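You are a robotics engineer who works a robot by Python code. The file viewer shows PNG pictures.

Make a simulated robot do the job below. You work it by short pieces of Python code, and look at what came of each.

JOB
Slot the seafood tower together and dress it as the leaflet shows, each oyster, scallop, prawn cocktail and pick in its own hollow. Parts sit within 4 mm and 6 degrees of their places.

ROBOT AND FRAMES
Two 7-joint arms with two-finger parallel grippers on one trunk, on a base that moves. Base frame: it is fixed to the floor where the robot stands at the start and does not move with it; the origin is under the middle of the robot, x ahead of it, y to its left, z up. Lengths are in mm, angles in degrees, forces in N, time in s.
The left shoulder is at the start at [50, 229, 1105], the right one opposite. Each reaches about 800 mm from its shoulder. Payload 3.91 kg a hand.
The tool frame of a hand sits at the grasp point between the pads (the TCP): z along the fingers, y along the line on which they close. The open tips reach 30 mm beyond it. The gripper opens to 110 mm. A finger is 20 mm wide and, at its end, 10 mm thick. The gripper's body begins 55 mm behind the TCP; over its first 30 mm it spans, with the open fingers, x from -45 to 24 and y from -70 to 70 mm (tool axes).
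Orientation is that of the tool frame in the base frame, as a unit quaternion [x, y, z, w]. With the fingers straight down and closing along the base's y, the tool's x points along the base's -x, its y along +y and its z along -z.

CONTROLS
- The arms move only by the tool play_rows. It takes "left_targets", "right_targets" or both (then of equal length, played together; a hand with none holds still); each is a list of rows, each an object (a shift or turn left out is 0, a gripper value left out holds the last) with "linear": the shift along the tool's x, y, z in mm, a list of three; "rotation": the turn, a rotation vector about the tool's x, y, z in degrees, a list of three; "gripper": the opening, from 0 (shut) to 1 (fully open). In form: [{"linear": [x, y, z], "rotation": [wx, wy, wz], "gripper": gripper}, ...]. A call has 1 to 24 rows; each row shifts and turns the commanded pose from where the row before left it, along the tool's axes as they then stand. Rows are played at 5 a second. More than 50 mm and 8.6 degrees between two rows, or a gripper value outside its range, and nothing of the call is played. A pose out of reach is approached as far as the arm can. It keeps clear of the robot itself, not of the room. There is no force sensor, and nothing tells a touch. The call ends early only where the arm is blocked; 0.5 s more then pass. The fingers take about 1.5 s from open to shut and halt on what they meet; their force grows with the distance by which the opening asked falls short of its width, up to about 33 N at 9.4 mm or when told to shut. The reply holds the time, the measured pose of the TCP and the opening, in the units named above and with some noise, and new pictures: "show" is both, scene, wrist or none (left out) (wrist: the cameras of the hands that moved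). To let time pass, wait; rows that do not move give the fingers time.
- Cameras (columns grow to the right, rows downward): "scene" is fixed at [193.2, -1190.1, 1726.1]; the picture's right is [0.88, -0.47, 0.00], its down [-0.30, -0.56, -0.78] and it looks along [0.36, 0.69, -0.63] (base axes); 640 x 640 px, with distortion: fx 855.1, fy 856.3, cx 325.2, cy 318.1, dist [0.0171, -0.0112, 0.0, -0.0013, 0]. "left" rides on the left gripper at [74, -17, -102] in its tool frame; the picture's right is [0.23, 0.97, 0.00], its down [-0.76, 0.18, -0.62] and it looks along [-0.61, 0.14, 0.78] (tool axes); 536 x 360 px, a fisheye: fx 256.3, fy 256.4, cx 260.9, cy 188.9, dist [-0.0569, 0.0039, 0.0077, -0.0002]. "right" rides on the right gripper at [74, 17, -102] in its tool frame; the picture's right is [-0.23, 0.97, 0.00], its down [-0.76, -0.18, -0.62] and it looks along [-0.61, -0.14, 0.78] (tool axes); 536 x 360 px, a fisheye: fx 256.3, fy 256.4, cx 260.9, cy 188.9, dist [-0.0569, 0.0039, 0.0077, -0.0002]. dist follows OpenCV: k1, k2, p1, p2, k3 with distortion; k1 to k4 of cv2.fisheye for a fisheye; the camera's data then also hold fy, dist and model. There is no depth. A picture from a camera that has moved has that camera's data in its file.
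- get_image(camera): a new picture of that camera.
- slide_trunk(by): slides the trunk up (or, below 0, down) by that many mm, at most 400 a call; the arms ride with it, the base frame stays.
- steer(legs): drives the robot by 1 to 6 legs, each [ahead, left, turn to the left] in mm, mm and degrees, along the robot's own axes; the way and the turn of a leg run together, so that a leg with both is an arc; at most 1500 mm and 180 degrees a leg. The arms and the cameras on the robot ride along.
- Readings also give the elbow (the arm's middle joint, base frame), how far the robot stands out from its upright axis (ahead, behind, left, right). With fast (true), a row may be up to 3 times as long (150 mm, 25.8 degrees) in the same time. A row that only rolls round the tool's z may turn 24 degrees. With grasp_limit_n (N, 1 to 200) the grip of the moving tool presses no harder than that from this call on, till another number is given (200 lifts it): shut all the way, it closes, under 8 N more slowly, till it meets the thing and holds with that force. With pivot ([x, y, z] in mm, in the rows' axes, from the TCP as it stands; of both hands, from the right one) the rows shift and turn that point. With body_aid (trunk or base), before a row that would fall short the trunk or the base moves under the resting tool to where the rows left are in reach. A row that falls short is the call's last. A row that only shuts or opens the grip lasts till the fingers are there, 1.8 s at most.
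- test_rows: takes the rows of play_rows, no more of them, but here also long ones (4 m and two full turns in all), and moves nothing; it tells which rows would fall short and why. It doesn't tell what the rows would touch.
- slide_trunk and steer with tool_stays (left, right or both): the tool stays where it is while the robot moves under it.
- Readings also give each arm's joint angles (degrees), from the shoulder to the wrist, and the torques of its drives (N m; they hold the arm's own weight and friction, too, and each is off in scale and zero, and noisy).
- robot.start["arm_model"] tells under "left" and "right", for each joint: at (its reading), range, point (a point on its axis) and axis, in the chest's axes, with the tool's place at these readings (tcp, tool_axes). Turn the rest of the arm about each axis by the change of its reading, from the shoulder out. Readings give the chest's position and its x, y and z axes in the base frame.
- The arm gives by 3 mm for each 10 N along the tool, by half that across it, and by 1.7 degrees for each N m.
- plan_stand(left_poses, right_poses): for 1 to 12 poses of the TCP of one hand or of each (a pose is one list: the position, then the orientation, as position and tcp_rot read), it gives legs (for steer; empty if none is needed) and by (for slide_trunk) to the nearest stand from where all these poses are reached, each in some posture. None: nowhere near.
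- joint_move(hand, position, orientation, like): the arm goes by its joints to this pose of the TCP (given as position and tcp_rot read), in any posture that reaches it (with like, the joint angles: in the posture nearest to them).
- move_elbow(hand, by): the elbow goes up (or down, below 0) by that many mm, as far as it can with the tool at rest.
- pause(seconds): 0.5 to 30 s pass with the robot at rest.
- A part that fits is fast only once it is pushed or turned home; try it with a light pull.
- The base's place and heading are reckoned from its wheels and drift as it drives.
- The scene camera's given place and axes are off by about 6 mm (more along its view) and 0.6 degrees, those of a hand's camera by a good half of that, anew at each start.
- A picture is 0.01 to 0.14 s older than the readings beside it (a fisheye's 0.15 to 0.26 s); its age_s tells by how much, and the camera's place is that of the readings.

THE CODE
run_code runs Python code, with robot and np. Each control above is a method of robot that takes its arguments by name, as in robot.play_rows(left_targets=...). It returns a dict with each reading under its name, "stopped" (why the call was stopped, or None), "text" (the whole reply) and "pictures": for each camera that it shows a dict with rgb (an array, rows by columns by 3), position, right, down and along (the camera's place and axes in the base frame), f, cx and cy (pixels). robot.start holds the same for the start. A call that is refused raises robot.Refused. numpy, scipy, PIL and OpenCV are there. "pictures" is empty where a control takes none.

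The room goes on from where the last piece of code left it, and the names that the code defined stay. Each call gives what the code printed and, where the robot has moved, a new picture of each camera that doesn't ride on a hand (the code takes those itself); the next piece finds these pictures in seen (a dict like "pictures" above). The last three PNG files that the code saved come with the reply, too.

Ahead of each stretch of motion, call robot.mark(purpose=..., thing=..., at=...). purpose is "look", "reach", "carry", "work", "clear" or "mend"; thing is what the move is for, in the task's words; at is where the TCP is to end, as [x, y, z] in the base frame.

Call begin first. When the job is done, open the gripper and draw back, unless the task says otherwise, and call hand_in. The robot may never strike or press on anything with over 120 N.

Request:
begin()

```text
The code runs in /workdir/runs/start0.
time: 0.0
left_position: [446.0, -47.4, 1060.2]
left_tcp_rot: [0.0, 1.0, 0.0, 0.0]
left_gripper_width: 109.9
left_joint angles: [106.3, 4.2, -84.8, 76.8, -75.5, 99.7, -105.5]
left_joint torques: [15.17, 1.96, 6.53, -1.67, -0.12, 0.12, -0.05]
left_elbow: [350.1, 232.6, 1193.7]
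right_position: [293.7, -330.5, 1100.5]
right_tcp_rot: [0.0, 1.0, -0.001, -0.001]
right_gripper_width: 110.2
right_joint angles: [-0.6, 109.8, 30.3, 124.0, -56.5, 101.4, -137.0]
right_joint torques: [3.96, 4.43, 3.03, -1.78, 0.09, 0.02, 0.1]
right_elbow: [67.9, -513.3, 1220.7]
trunk travel left (down, up): [-325.0, 178.0]
robot x, y, heading: [-3.0, -1.8, 0.0]
stands out: [490.0, 295.0, 295.0, 589.0]
chest position: [1.0, -0.0, 1104.0]
chest axes: [[1.0, 0.0, 0.0], [0.0, 1.0, 0.0], [0.0, 0.0, 1.0]]
at 0 s; pictures: scene
```

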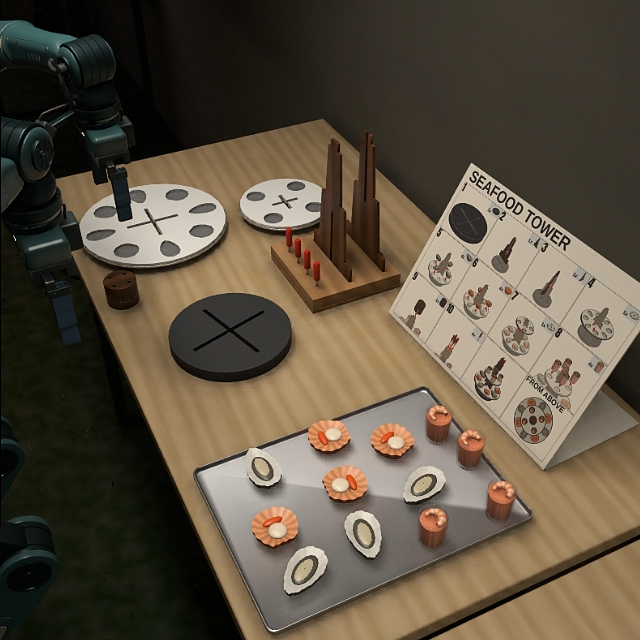

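```python
from PIL import Image
import cv2, json
print(robot.start.keys())
for k,v in robot.start.items():
    if k not in ('pictures',): print(k, v)
P={}
for c in ['scene','left','right']:
    r=robot.get_image(camera=c)
    p=r['pictures'][c]; P[c]=p
    print(c,{k:v for k,v in p.items() if k!='rgb'})
    im=Image.fromarray(p['rgb']); im=im.resize((im.width*2,im.height*2),Image.LANCZOS); im.save(f'{c}0.png')
```

```text
dict_keys(['stopped', 'text', 'time', 'left_position', 'left_tcp_rot', 'left_gripper_width', 'left_joint angles', 'left_joint torques', 'left_elbow', 'right_position', 'right_tcp_rot', 'right_gripper_width', 'right_joint angles', 'right_joint torques', 'right_elbow', 'trunk travel left (down, up)', 'robot x, y, heading', 'stands out', 'chest position', 'chest axes', 'pictures', 'arm_model'])
stopped None
text time: 0.0
left_position: [446.0, -47.4, 1060.2]
left_tcp_rot: [0.0, 1.0, 0.0, 0.0]
left_gripper_width: 109.9
left_joint angles: [106.3, 4.2, -84.8, 76.8, -75.5, 99.7, -105.5]
left_joint torques: [15.17, 1.96, 6.53, -1.67, -0.12, 0.12, -0.05]
left_elbow: [350.1, 232.6, 1193.7]
right_position: [293.7, -330.5, 1100.5]
right_tcp_rot: [0.0, 1.0, -0.001, -0.001]
right_gripper_width: 110.2
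right_joint angles: [-0.6, 109.8, 30.3, 124.0, -56.5, 101.4, -137.0]
right_joint torques: [3.96, 4.43, 3.03, -1.78, 0.09, 0.02, 0.1]
right_elbow: [67.9, -513.3, 1220.7]
trunk travel left (down, up): [-325.0, 178.0]
robot x, y, heading: [-3.0, -1.8, 0.0]
stands out: [490.0, 295.0, 295.0, 589.0]
chest position: [1.0, -0.0, 1104.0]
chest axes: [[1.0, 0.0, 0.0], [0.0, 1.0, 0.0], [0.0, 0.0, 1.0]]
time 0.0
left_position [446.0, -47.4, 1060.2]
left_tcp_rot [0.0, 1.0, 0.0, 0.0]
left_gripper_width 109.9
left_joint angles [106.3, 4.2, -84.8, 76.8, -75.5, 99.7, -105.5]
left_joint torques [15.17, 1.96, 6.53, -1.67, -0.12, 0.12, -0.05]
left_elbow [350.1, 232.6, 1193.7]
right_position [293.7, -330.5, 1100.5]
right_tcp_rot [0.0, 1.0, -0.001, -0.001]
right_gripper_width 110.2
right_joint angles [-0.6, 109.8, 30.3, 124.0, -56.5, 101.4, -137.0]
right_joint torques [3.96, 4.43, 3.03, -1.78, 0.09, 0.02, 0.1]
right_elbow [67.9, -513.3, 1220.7]
trunk travel left (down, up) [-325.0, 178.0]
robot x, y, heading [-3.0, -1.8, 0.0]
stands out [490.0, 295.0, 295.0, 589.0]
chest position [1.0, -0.0, 1104.0]
chest axes [[1.0, 0.0, 0.0], [0.0, 1.0, 0.0], [0.0, 0.0, 1.0]]
arm_model {'left': {'at': [106.26, 4.19, -84.85, 76.75, -75.49, 99.66, -105.45], 'range': [[-66.0, 170.0], [-23.0, 147.0], [-147.0, 147.0], [2.0, 144.0], [-164.0, 164.0], [-115.0, 115.0], [-172.0, 172.0]], 'point': [[50.0, 164.6, 0.0], [50.0, 229.0, 0.0], [139.0, 235.8, 26.0], [347.7, 231.8, 88.7], [391.4, 146.6, 109.8], [445.0, -47.2, 144.0], [445.0, -47.2, 89.0]], 'axis': [[0.0, -1.0, 0.0], [-0.28, 0.0, 0.96], [-0.9574, -0.0731, -0.2793], [0.2852, -0.0896, -0.9543], [-0.263, 0.9501, -0.1678], [0.9637, 0.2668, 0.0004], [-0.0004, -0.0001, 1.0]], 'slides': [False, False, False, False, False, False, False], 'tcp': [445.1, -47.2, -46.0],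 'tool_axes': [[-1.0, -0.0004, -0.0004], [-0.0004, 1.0, 0.0001], [0.0004, 0.0001, -1.0]]}, 'right': {'at': [-0.63, 109.8, 30.34, 123.96, -56.51, 101.37, -137.05], 'range': [[-66.0, 170.0], [-23.0, 147.0], [-147.0, 147.0], [2.0, 144.0], [-164.0, 164.0], [-115.0, 115.0], [-172.0, 172.0]], 'point': [[50.0, -164.6, 0.0], [50.0, -229.0, 0.0], [50.3, -316.5, 31.5], [68.5, -517.3, 114.3], [147.2, -466.9, 144.1], [293.7, -330.7, 184.3], [293.7, -330.7, 129.3]], 'axis': [[0.0, -1.0, 0.0], [-0.9999, 0.0, 0.0109], [0.0037, -0.9409, 0.3387], [-0.4961, 0.2923, 0.8175], [0.7181, 0.6675, 0.1971], [-0.6808, 0.7324, -0.0001], [0.0, -0.0002, -1.0]], 'slides': [False, False, False, False, False, False, False], 'tcp': [293.7, -330.7, -5.7], 'tool_axes': [[-1.0, 0.0008, 0.0], [0.0008, 1.0, -0.0002], [0.0, -0.0002, -1.0]]}}
scene {'position': array([  193.2, -1190.1,  1726.1]), 'right': array([ 0.8838, -0.4679,  0.    ]), 'down': array([-0.2956, -0.5583, -0.7752]), 'along': array([ 0.3627,  0.685 , -0.6318]), 'f': 855.1, 'cx': 325.2, 'cy': 318.1, 'fy': 856.3, 'dist': array([ 0.0171, -0.0112,  0.    , -0.0013,  0.    ]), 'model': 'radial', 'age_s': 0.028}
left {'position': array([ 372.1,  -63. , 1161.6]), 'right': array([-2.274e-01,  9.738e-01, -9.000e-04]), 'down': array([0.7613, 0.1784, 0.6234]), 'along': array([ 0.6072,  0.141 , -0.7819]), 'f': 256.3, 'cx': 260.9, 'cy': 188.9, 'fy': 256.4, 'dist': array([-0.0569,  0.0039,  0.0077, -0.0002]), 'model': 'fisheye', 'age_s': 0.203}
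right {'position': array([ 220.3, -313.6, 1199.9]), 'right': array([2.285e-01, 9.736e-01, 8.000e-04]), 'down': array([ 0.762 , -0.1794,  0.6222]), 'along': array([ 0.6059, -0.1415, -0.7828]), 'f': 256.3, 'cx': 260.9, 'cy': 188.9, 'fy': 256.4, 'dist': array([-0.0569,  0.0039,  0.0077, -0.0002]), 'model': 'fisheye', 'age_s': 0.241}
at 0 s; pictures: scene0.png, left0.png, right0.png
```

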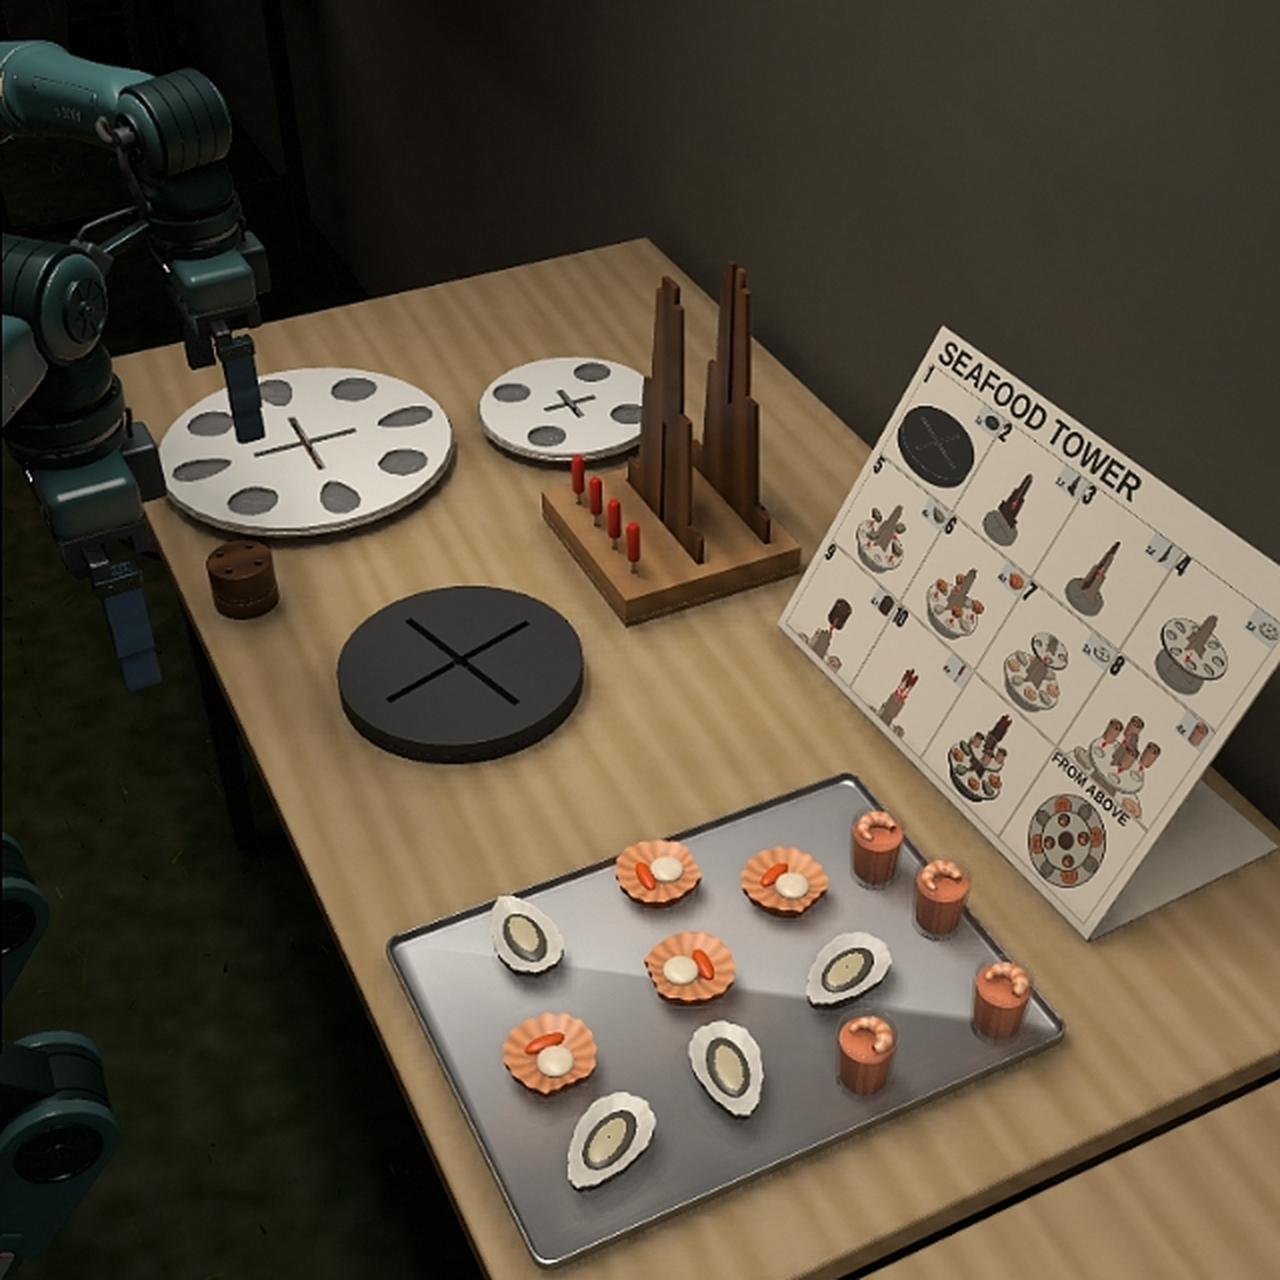

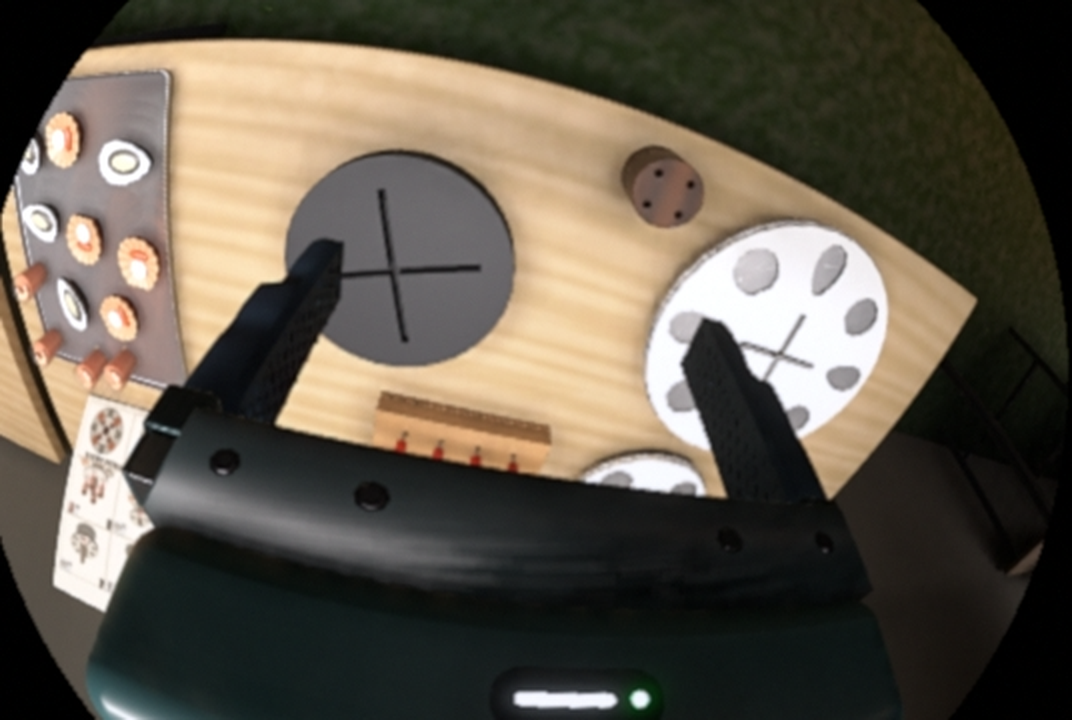

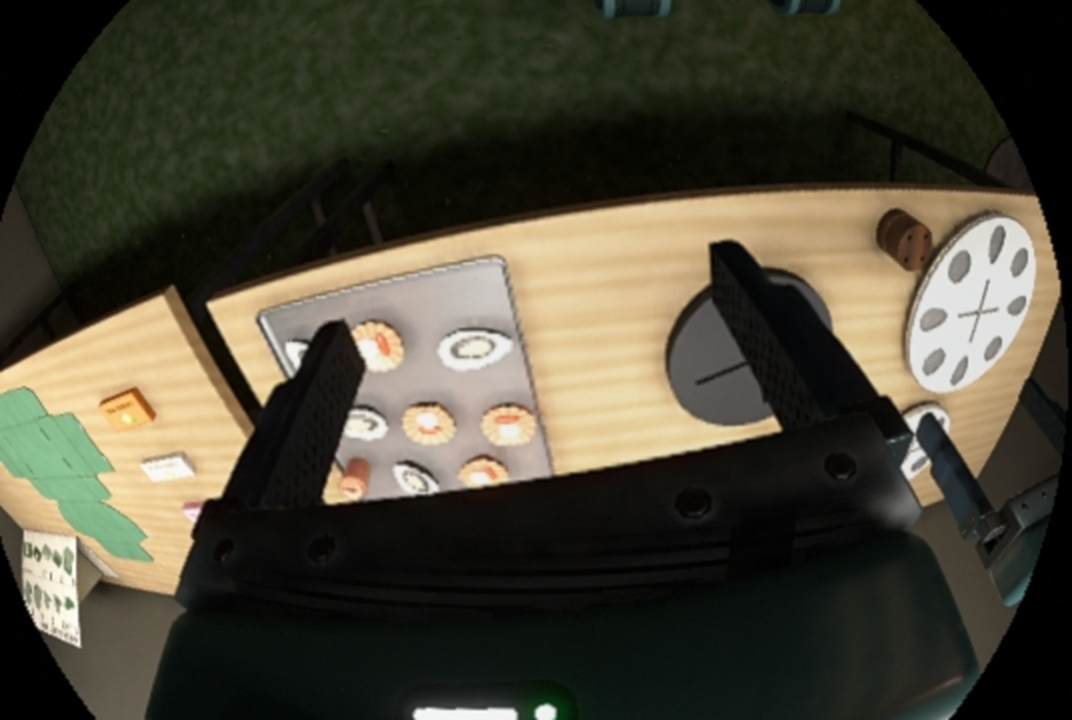

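```python
def avg(c,n=8):
    acc=None
    for i in range(n):
        r=robot.get_image(camera=c); p=r['pictures'][c]
        a=p['rgb'].astype(np.float32)
        acc=a if acc is None else acc+a
    p=dict(p); p['rgb']=(acc/n); p['reading']=r
    return p
S0=avg('scene',16); L0=avg('left',8); R0=avg('right',8)
print(S0['reading']['time'])
def u8(a): return np.clip(a,0,255).astype(np.uint8)
def crop(p,x0,y0,x1,y1,s,name,gain=1.0,gamma=1.0):
    a=p['rgb'] if isinstance(p,dict) else p
    a=np.asarray(a,np.float32)[y0:y1,x0:x1]
    a=255*np.clip(a*gain/255,0,1)**gamma
    a=cv2.resize(a,None,fx=s,fy=s,interpolation=cv2.INTER_CUBIC)
    Image.fromarray(u8(a)).save(name)
src=np.float32([[472,163],[655,284],[544,469],[389.5,315]])
W,H=1500,1100
M=cv2.getPerspectiveTransform(src,np.float32([[0,0],[W,0],[W,H],[0,H]]))
Image.fromarray(u8(cv2.warpPerspective(S0['rgb']*1.2,M,(W,H),flags=cv2.INTER_CUBIC))).save('leaf.png')
crop(S0,260,115,410,320,6,'rack.png',1.3,0.75)
crop(S0,70,165,340,390,5,'plates.png',1.1,0.8)
```

```text
Traceback (most recent call last):
  File "code2", line 11, in <module>
    print(S0['reading']['time'])
          ~~~~~~~~~~~~~^^^^^^^^
KeyError: 'time'
at 0 s; pictures: none, as the robot has not moved
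```

```python
print(S0['reading'].keys(), S0['reading']['text'])
def u8(a): return np.clip(a,0,255).astype(np.uint8)
def crop(p,x0,y0,x1,y1,s,name,gain=1.0,gamma=1.0):
    a=p['rgb'] if isinstance(p,dict) else p
    a=np.asarray(a,np.float32)[y0:y1,x0:x1]
    a=255*np.clip(a*gain/255,0,1)**gamma
    a=cv2.resize(a,None,fx=s,fy=s,interpolation=cv2.INTER_CUBIC)
    Image.fromarray(u8(a)).save(name)
src=np.float32([[472,163],[655,284],[544,469],[389.5,315]])
W,H=1500,1100
M=cv2.getPerspectiveTransform(src,np.float32([[0,0],[W,0],[W,H],[0,H]]))
Image.fromarray(u8(cv2.warpPerspective(S0['rgb']*1.2,M,(W,H),flags=cv2.INTER_CUBIC))).save('leaf.png')
crop(S0,260,115,410,320,6,'rack.png',1.3,0.75)
crop(S0,70,165,340,390,5,'plates.png',1.1,0.8)
```

```text
dict_keys(['stopped', 'text', 'taken', 'pictures']) taken
at 0 s; pictures: leaf.png, rack.png, plates.png
```

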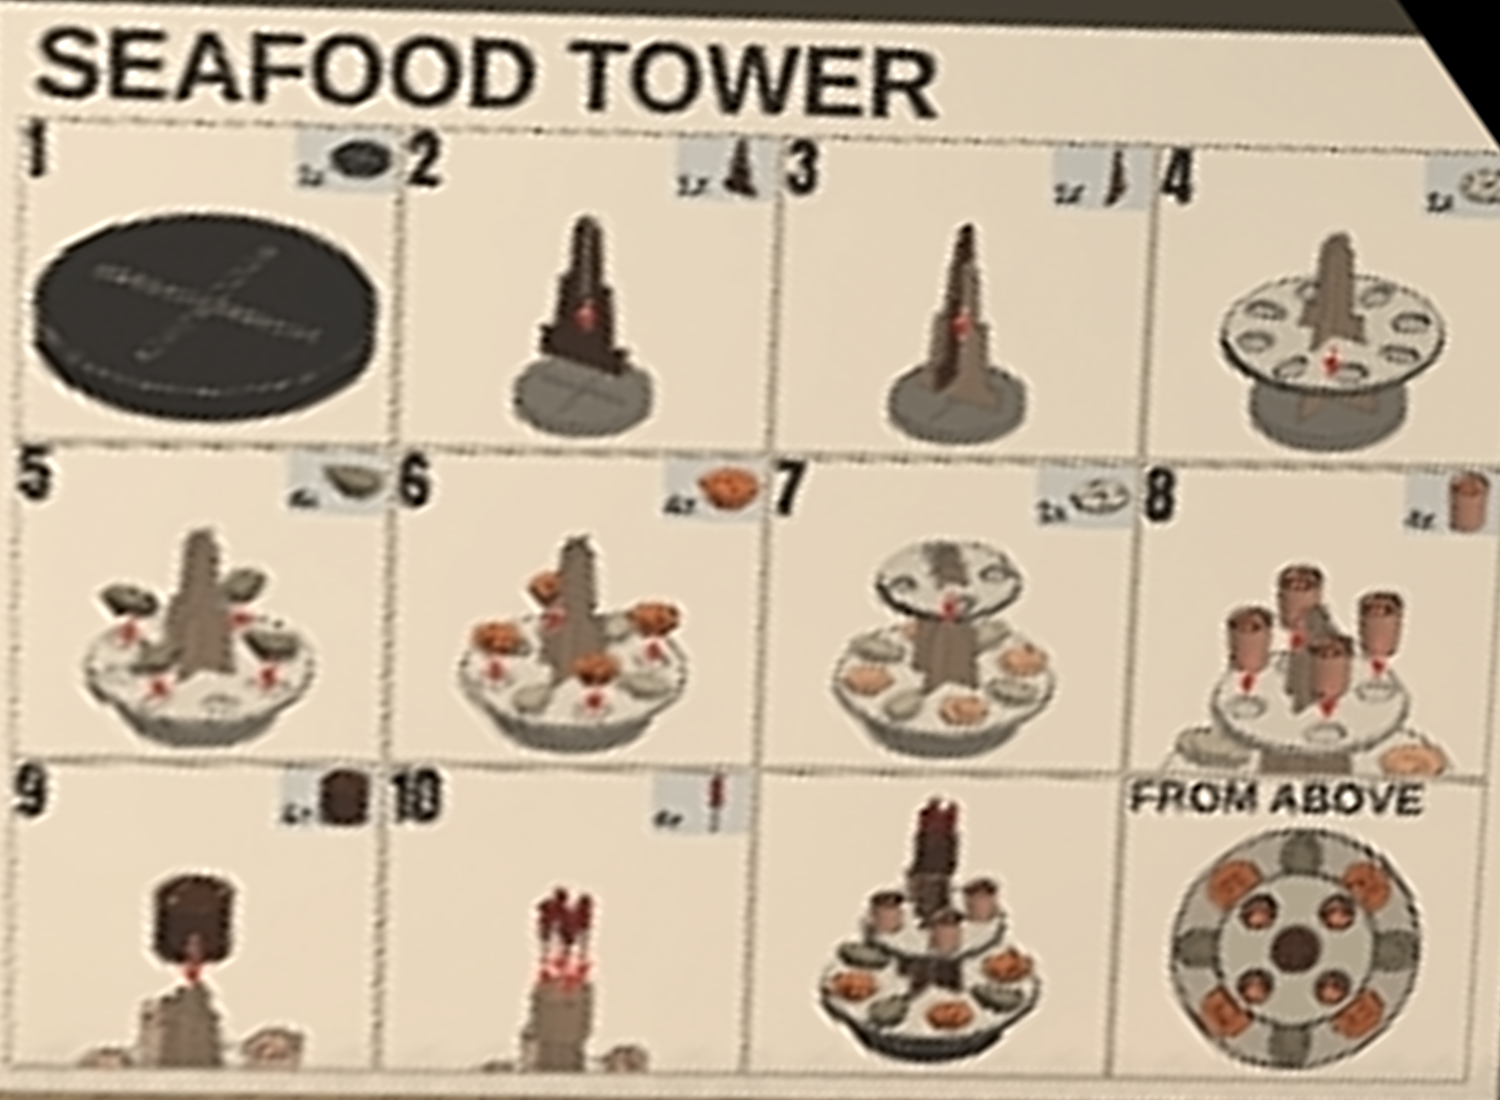

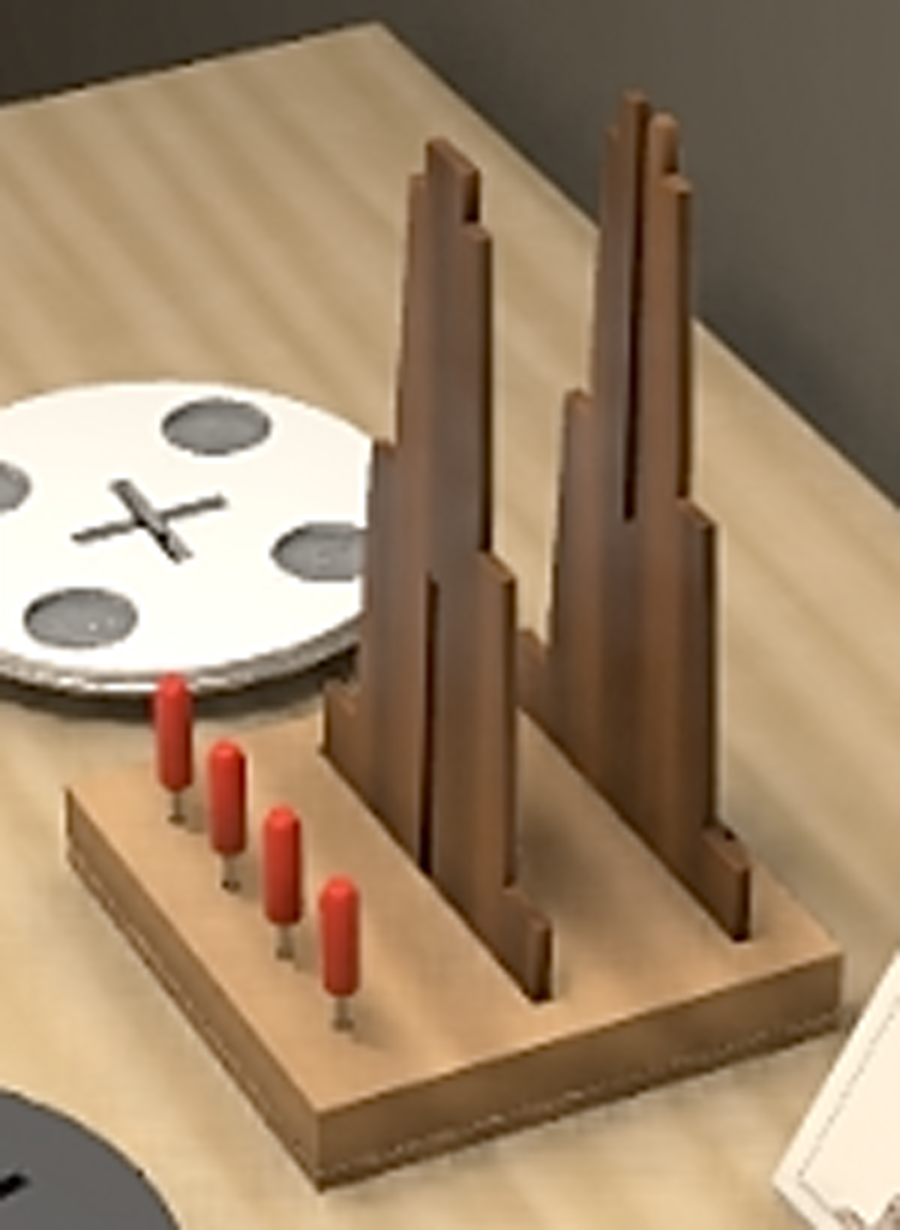

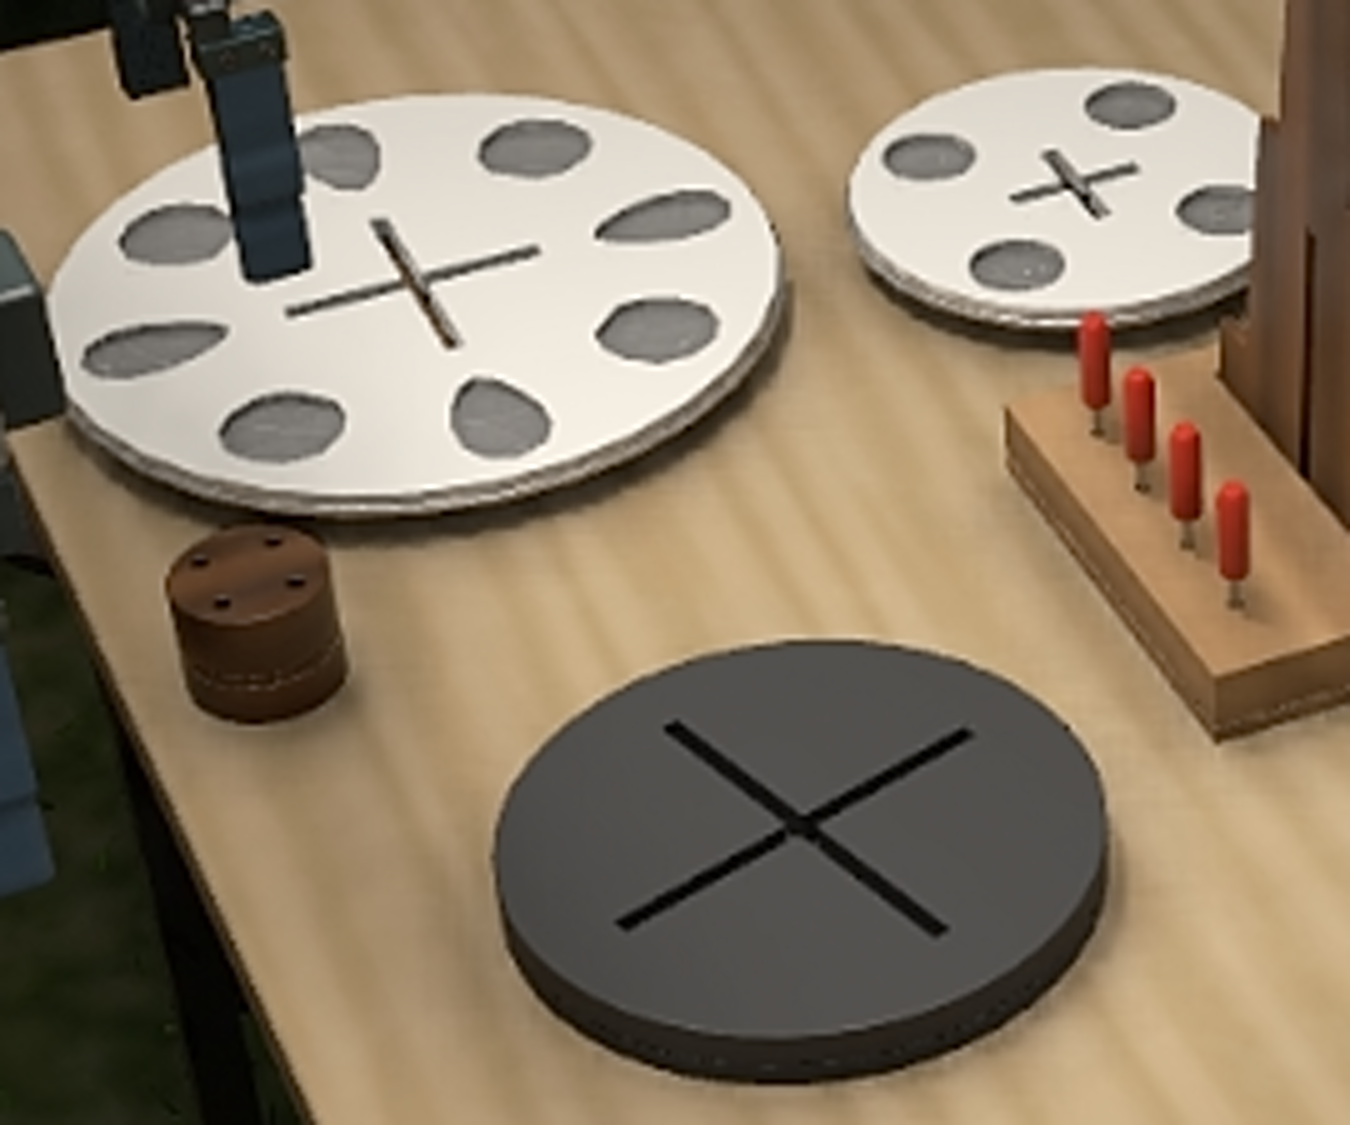

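```python
from scipy.spatial.transform import Rotation as Rot
from scipy.optimize import least_squares
from PIL import ImageDraw
def camR(p): 
    R=np.array([p['right'],p['down'],p['along']],float).T
    u,s,vt=np.linalg.svd(R); return u@vt
def proj(p,X):
    X=np.atleast_2d(np.asarray(X,float)); c=(X-p['position'])@camR(p)
    d=p['dist']
    if p['model']=='fisheye':
        r=np.hypot(c[:,0],c[:,1])+1e-12; th=np.arctan2(r,c[:,2])
        td=th*(1+d[0]*th**2+d[1]*th**4+d[2]*th**6+d[3]*th**8)
        x=c[:,0]/r*td; y=c[:,1]/r*td
    else:
        a=c[:,0]/c[:,2]; b=c[:,1]/c[:,2]; r2=a*a+b*b
        k=1+d[0]*r2+d[1]*r2**2+d[4]*r2**3
        x=a*k+2*d[2]*a*b+d[3]*(r2+2*a*a); y=b*k+d[2]*(r2+2*b*b)+2*d[3]*a*b
    return np.stack([p['f']*x+p['cx'],p['fy']*y+p['cy']],1)
def ray(p,uv):
    uv=np.atleast_2d(np.asarray(uv,float)); d=p['dist']
    x=(uv[:,0]-p['cx'])/p['f']; y=(uv[:,1]-p['cy'])/p['fy']
    if p['model']=='fisheye':
        td=np.hypot(x,y)+1e-12; th=td.copy()
        for i in range(15):
            f=th*(1+d[0]*th**2+d[1]*th**4+d[2]*th**6+d[3]*th**8)-td
            th-=f/(1+3*d[0]*th**2+5*d[1]*th**4+7*d[2]*th**6+9*d[3]*th**8)
        c=np.stack([x/td*np.sin(th),y/td*np.sin(th),np.cos(th)],1)
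    else:
        a=x.copy();b=y.copy()
        for i in range(15):
            r2=a*a+b*b;k=1+d[0]*r2+d[1]*r2**2+d[4]*r2**3
            a,b=(x-(2*d[2]*a*b+d[3]*(r2+2*a*a)))/k,(y-(d[2]*(r2+2*b*b)+2*d[3]*a*b))/k
        c=np.stack([a,b,np.ones_like(a)],1); c/=np.linalg.norm(c,axis=1)[:,None]
    return c@camR(p).T
def onz(p,uv,z):
    r=ray(p,uv); t=(z-p['position'][2])/r[:,2]; return p['position']+r*t[:,None]
def onplane(p,uv,X0,n):
    r=ray(p,uv); t=((np.asarray(X0)-p['position'])@n)/(r@n); return p['position']+r*t[:,None]
def tri(obs):
    A=np.zeros((3,3));b=np.zeros(3)
    for p,uv in obs:
        r=ray(p,uv)[0];M=np.eye(3)-np.outer(r,r);A+=M;b+=M@p['position']
    X=np.linalg.solve(A,b)
    return X,[np.round(proj(p,X)[0]-uv,1) for p,uv in obs]
def gcrop(p,x0,y0,x1,y1,s,name,gain=1.0,gamma=1.0,step=10,pts=None,lines=None):
    a=np.asarray(p['rgb'],np.float32)[y0:y1,x0:x1]
    a=255*np.clip(a*gain/255,0,1)**gamma
    a=cv2.resize(a,None,fx=s,fy=s,interpolation=cv2.INTER_CUBIC)
    im=Image.fromarray(u8(a)); d=ImageDraw.Draw(im)
    T=lambda q:((q[0]-x0+.5)*s-.5,(q[1]-y0+.5)*s-.5)
    if step:
        for x in range((x0//step+1)*step,x1,step):
            X=T((x,0))[0]; d.line([(X,0),(X,8)],fill=(0,255,255)); d.text((X-8,10),str(x),fill=(0,255,255))
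        for y in range((y0//step+1)*step,y1,step):
            Y=T((0,y))[1]; d.line([(0,Y),(8,Y)],fill=(0,255,255)); d.text((10,Y-5),str(y),fill=(0,255,255))
    if pts is not None:
        for q in pts:
            X,Y=T(q); d.ellipse([X-2,Y-2,X+2,Y+2],outline=(0,255,0))
    if lines is not None:
        for L in lines:
            d.line([T(q) for q in L],fill=(0,255,0))
    im.save(name); return im
def cp(x0,y0,s): return lambda X,Y: np.array([(X+.5)/s-.5+x0,(Y+.5)/s-.5+y0])
np.set_printoptions(precision=1,suppress=True,linewidth=160)
gcrop(L0,130,60,290,250,6,'a.png',1.1,0.8)
gcrop(L0,290,60,500,260,6,'b.png',1.0,1.0)
gcrop(R0,320,80,536,250,6,'c.png',1.0,0.9)
```

```text
at 0 s; pictures: a.png, b.png, c.png
```

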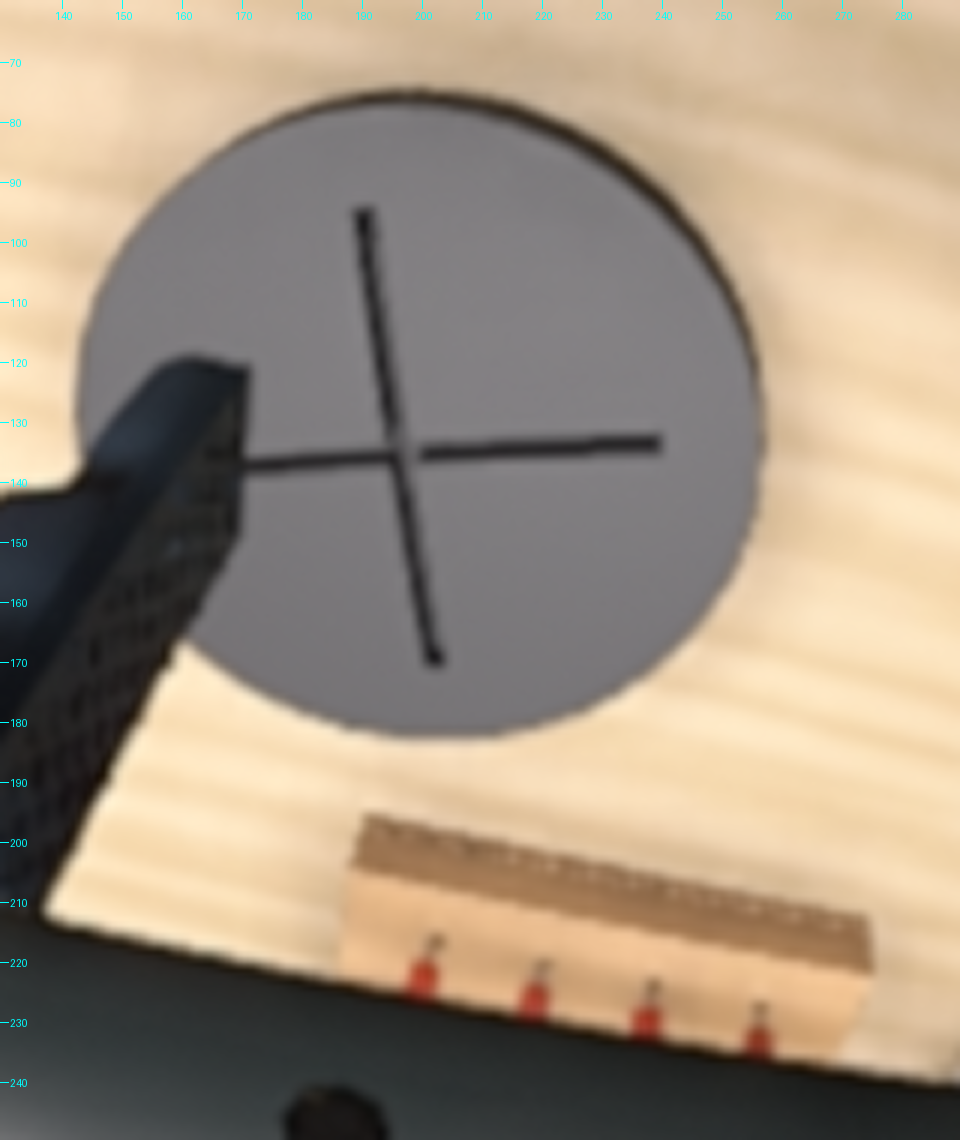

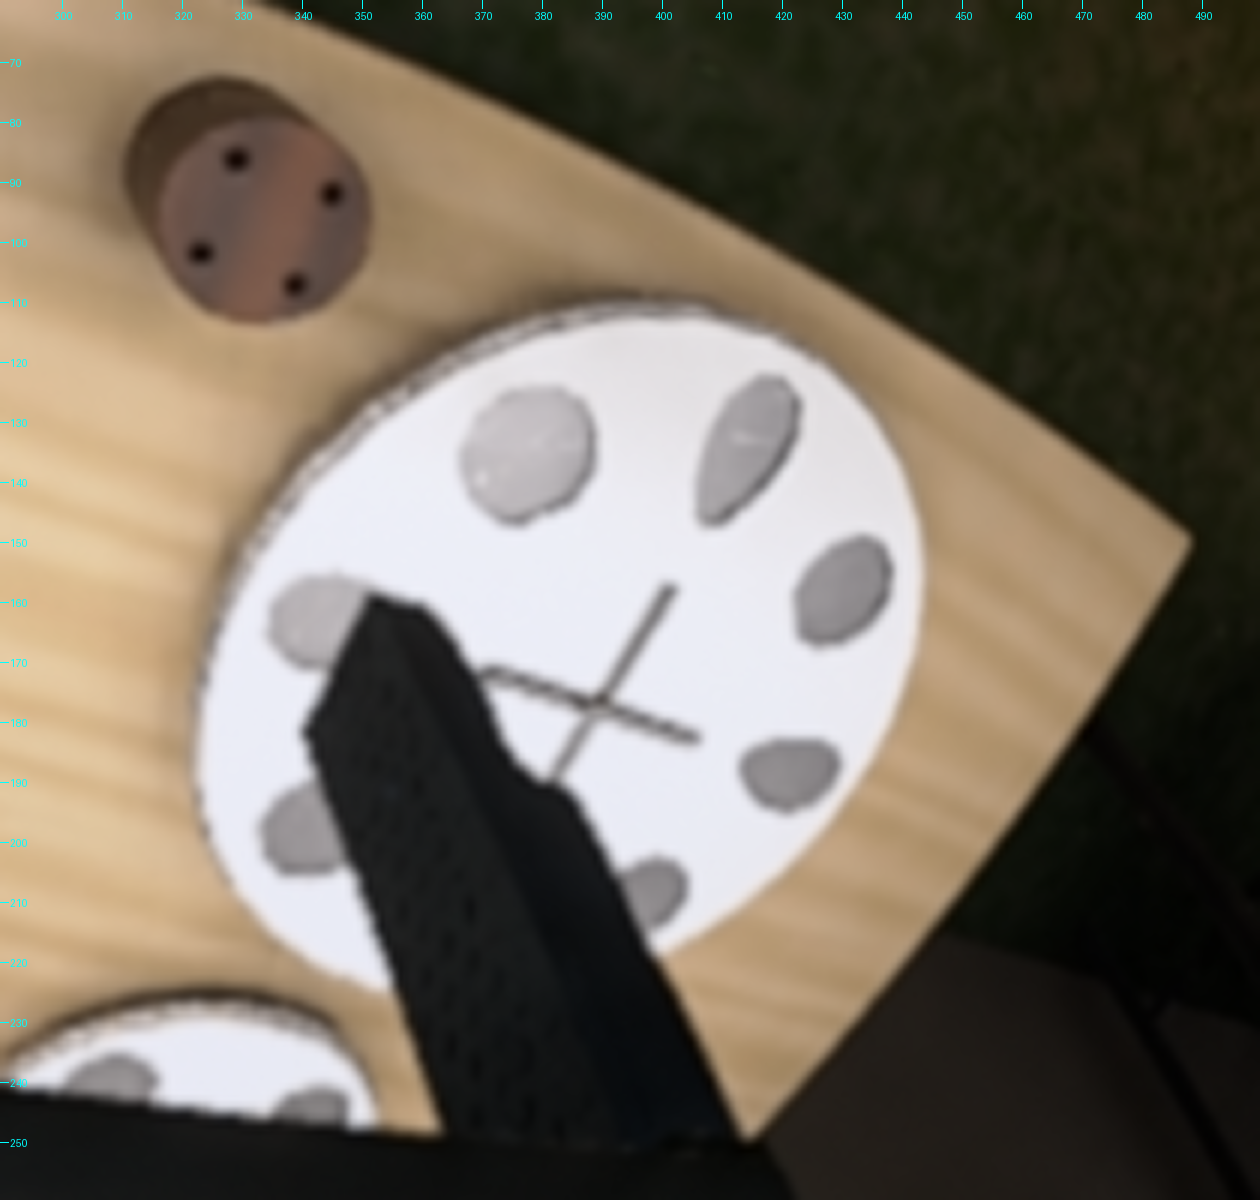

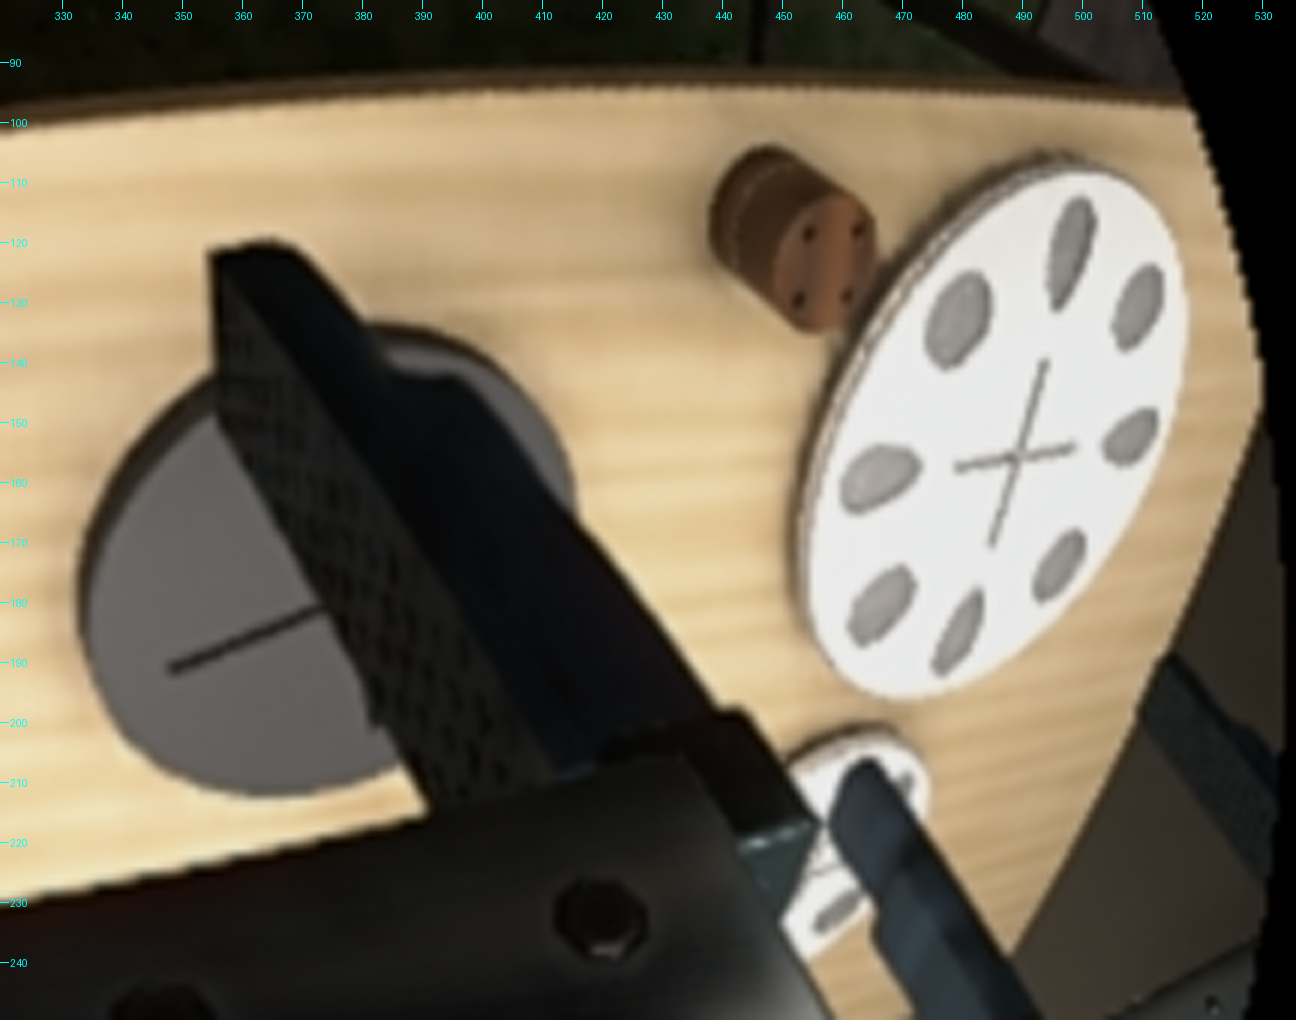

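```python
s=cp(70,165,5); a=cp(130,60,6); b=cp(290,60,6); c=cp(320,80,6)
IM={'S0':S0,'L0':L0,'R0':R0}
OBS={
'base_c':{'S0':s(800,827),'L0':a(399,455)},
'base_+y':{'S0':s(671,723),'L0':a(662,443)},
'base_+x':{'S0':s(969,733),'L0':a(434,667)},
'base_-x':{'S0':s(621,925),'L0':a(364,207)},
'base_-y':{'S0':s(943,933),'R0':c(168,670)},
'cap--':{'S0':s(222,603),'L0':b(236,158),'R0':c(809,233)},
'cap-+':{'S0':s(200,561),'L0':b(332,192),'R0':c(859,230)},
'cap++':{'S0':s(273,542),'L0':b(295,285),'R0':c(847,296)},
'cap+-':{'S0':s(295,582),'L0':b(201,252),'R0':c(799,299)},
'bp_c':{'S0':s(417,281),'L0':b(597,705),'R0':c(1018,457)},
'bp_-x':{'S0':s(287,313),'L0':b(672,583),'R0':c(1045,358)},
'bp_+y':{'S0':s(380,219),'L0':b(702,740),'R0':c(1076,448)},
'bp_-y':{'S0':s(454,346),'L0':b(483,668),'R0':c(954,468)},
'bp_+x':{'S0':s(540,250),'R0':c(992,547)},
'rack_t+':{'S0':s(1005,408),'L0':a(875,972)},
'rack_t-':{'S0':s(1217,678),'L0':a(350,866)},
'rack_b+':{'S0':s(1005,468),'L0':a(868,915)},
'rack_b-':{'S0':s(1218,741),'L0':a(366,814)},
'pk0':{'S0':s(1235,605),'L0':a(437,941)},
'pk1':{'S0':s(1188,546),'L0':a(545,965)},
'pk2':{'S0':s(1143,487),'L0':a(654,987)},
'pk3':{'S0':s(1099,431),'L0':a(761,1009)},
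}
for k,o in OBS.items():
    print(k,*tri([(IM[n],uv) for n,uv in o.items()]))
gcrop(S0,180,375,545,640,4,'a.png',1.0,0.9,step=20)
gcrop(L0,0,20,110,310,5,'b.png',1.0,1.0)
gcrop(R0,90,115,290,265,6,'c.png',1.0,1.1)
```

```text
base_c [ 573.6 -125.9  789.7] [array([ 0.7, -0.6]), array([ 0.1, -0.9])]
base_+y [554.7 -55.  791.8] [array([ 0.6, -0.5]), array([ 0.1, -0.8])]
base_+x [ 643.7 -108.4  790.7] [array([ 0., -0.]), array([ 0., -0.])]
base_-x [ 502.5 -143.8  788.8] [array([ 1.2, -0.8]), array([ 0.3, -1.4])]
base_-y [ 588.  -206.2  792.9] [array([-0.8,  1.8]), array([0.8, 1.2])]
cap-- [434.   49.1 813.5] [array([3.3, 1.4]), array([-0.2, -3.6]), array([2.5, 0.8])]
cap-+ [434.1  74.6 815. ] [array([3.3, 1.4]), array([ 0. , -3.6]), array([2.4, 0.9])]
cap++ [460.2  73.2 815.5] [array([3.1, 1.4]), array([-0.4, -3.6]), array([2.5, 0.9])]
cap+- [459.7  47.9 814.4] [array([3. , 1.4]), array([-0.5, -3.5]), array([2.6, 0.9])]
bp_c [564.1 232.6 801.5] [array([1.3, 2.4]), array([-0.1, -1.6]), array([1.9, 1.5])]
bp_-x [513.7 235.4 801.1] [array([2.2, 2.1]), array([ 0.1, -2.5]), array([2.1, 1.5])]
bp_+y [566.3 282.9 801.4] [array([1.4, 2.6]), array([-0.1, -1.5]), array([2. , 1.4])]
bp_-y [562.6 184.6 800.4] [array([1.4, 2.1]), array([-0.6, -1.7]), array([2.1, 1.2])]
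bp_+x [612.1 229.3 802.2] [array([0.2, 3. ]), array([1.5, 1.3])]
rack_t+ [731.4  51.1 800.5] [array([-0.6,  1.1]), array([0.1, 1.2])]
rack_t- [ 729.2 -129.2  795.8] [array([-0.7,  1. ]), array([0. , 1.1])]
rack_b+ [729.2  48.9 775. ] [array([-0.6,  1. ]), array([0.1, 1.1])]
rack_b- [ 729.4 -129.5  768.1] [array([-0.5,  0.8]), array([0. , 0.8])]
pk0 [753.5 -97.  798.4] [array([-0.5,  0.8]), array([0.1, 0.8])]
pk1 [754. -59. 800.] [array([-0.4,  0.8]), array([0.1, 0.8])]
pk2 [754.4 -20.8 801.6] [array([-0.5,  1. ]), array([0.1, 1. ])]
pk3 [754.7  16.7 803.6] [array([-0.5,  1.1]), array([0.1, 1.1])]
at 0 s; pictures: a.png, b.png, c.png
```

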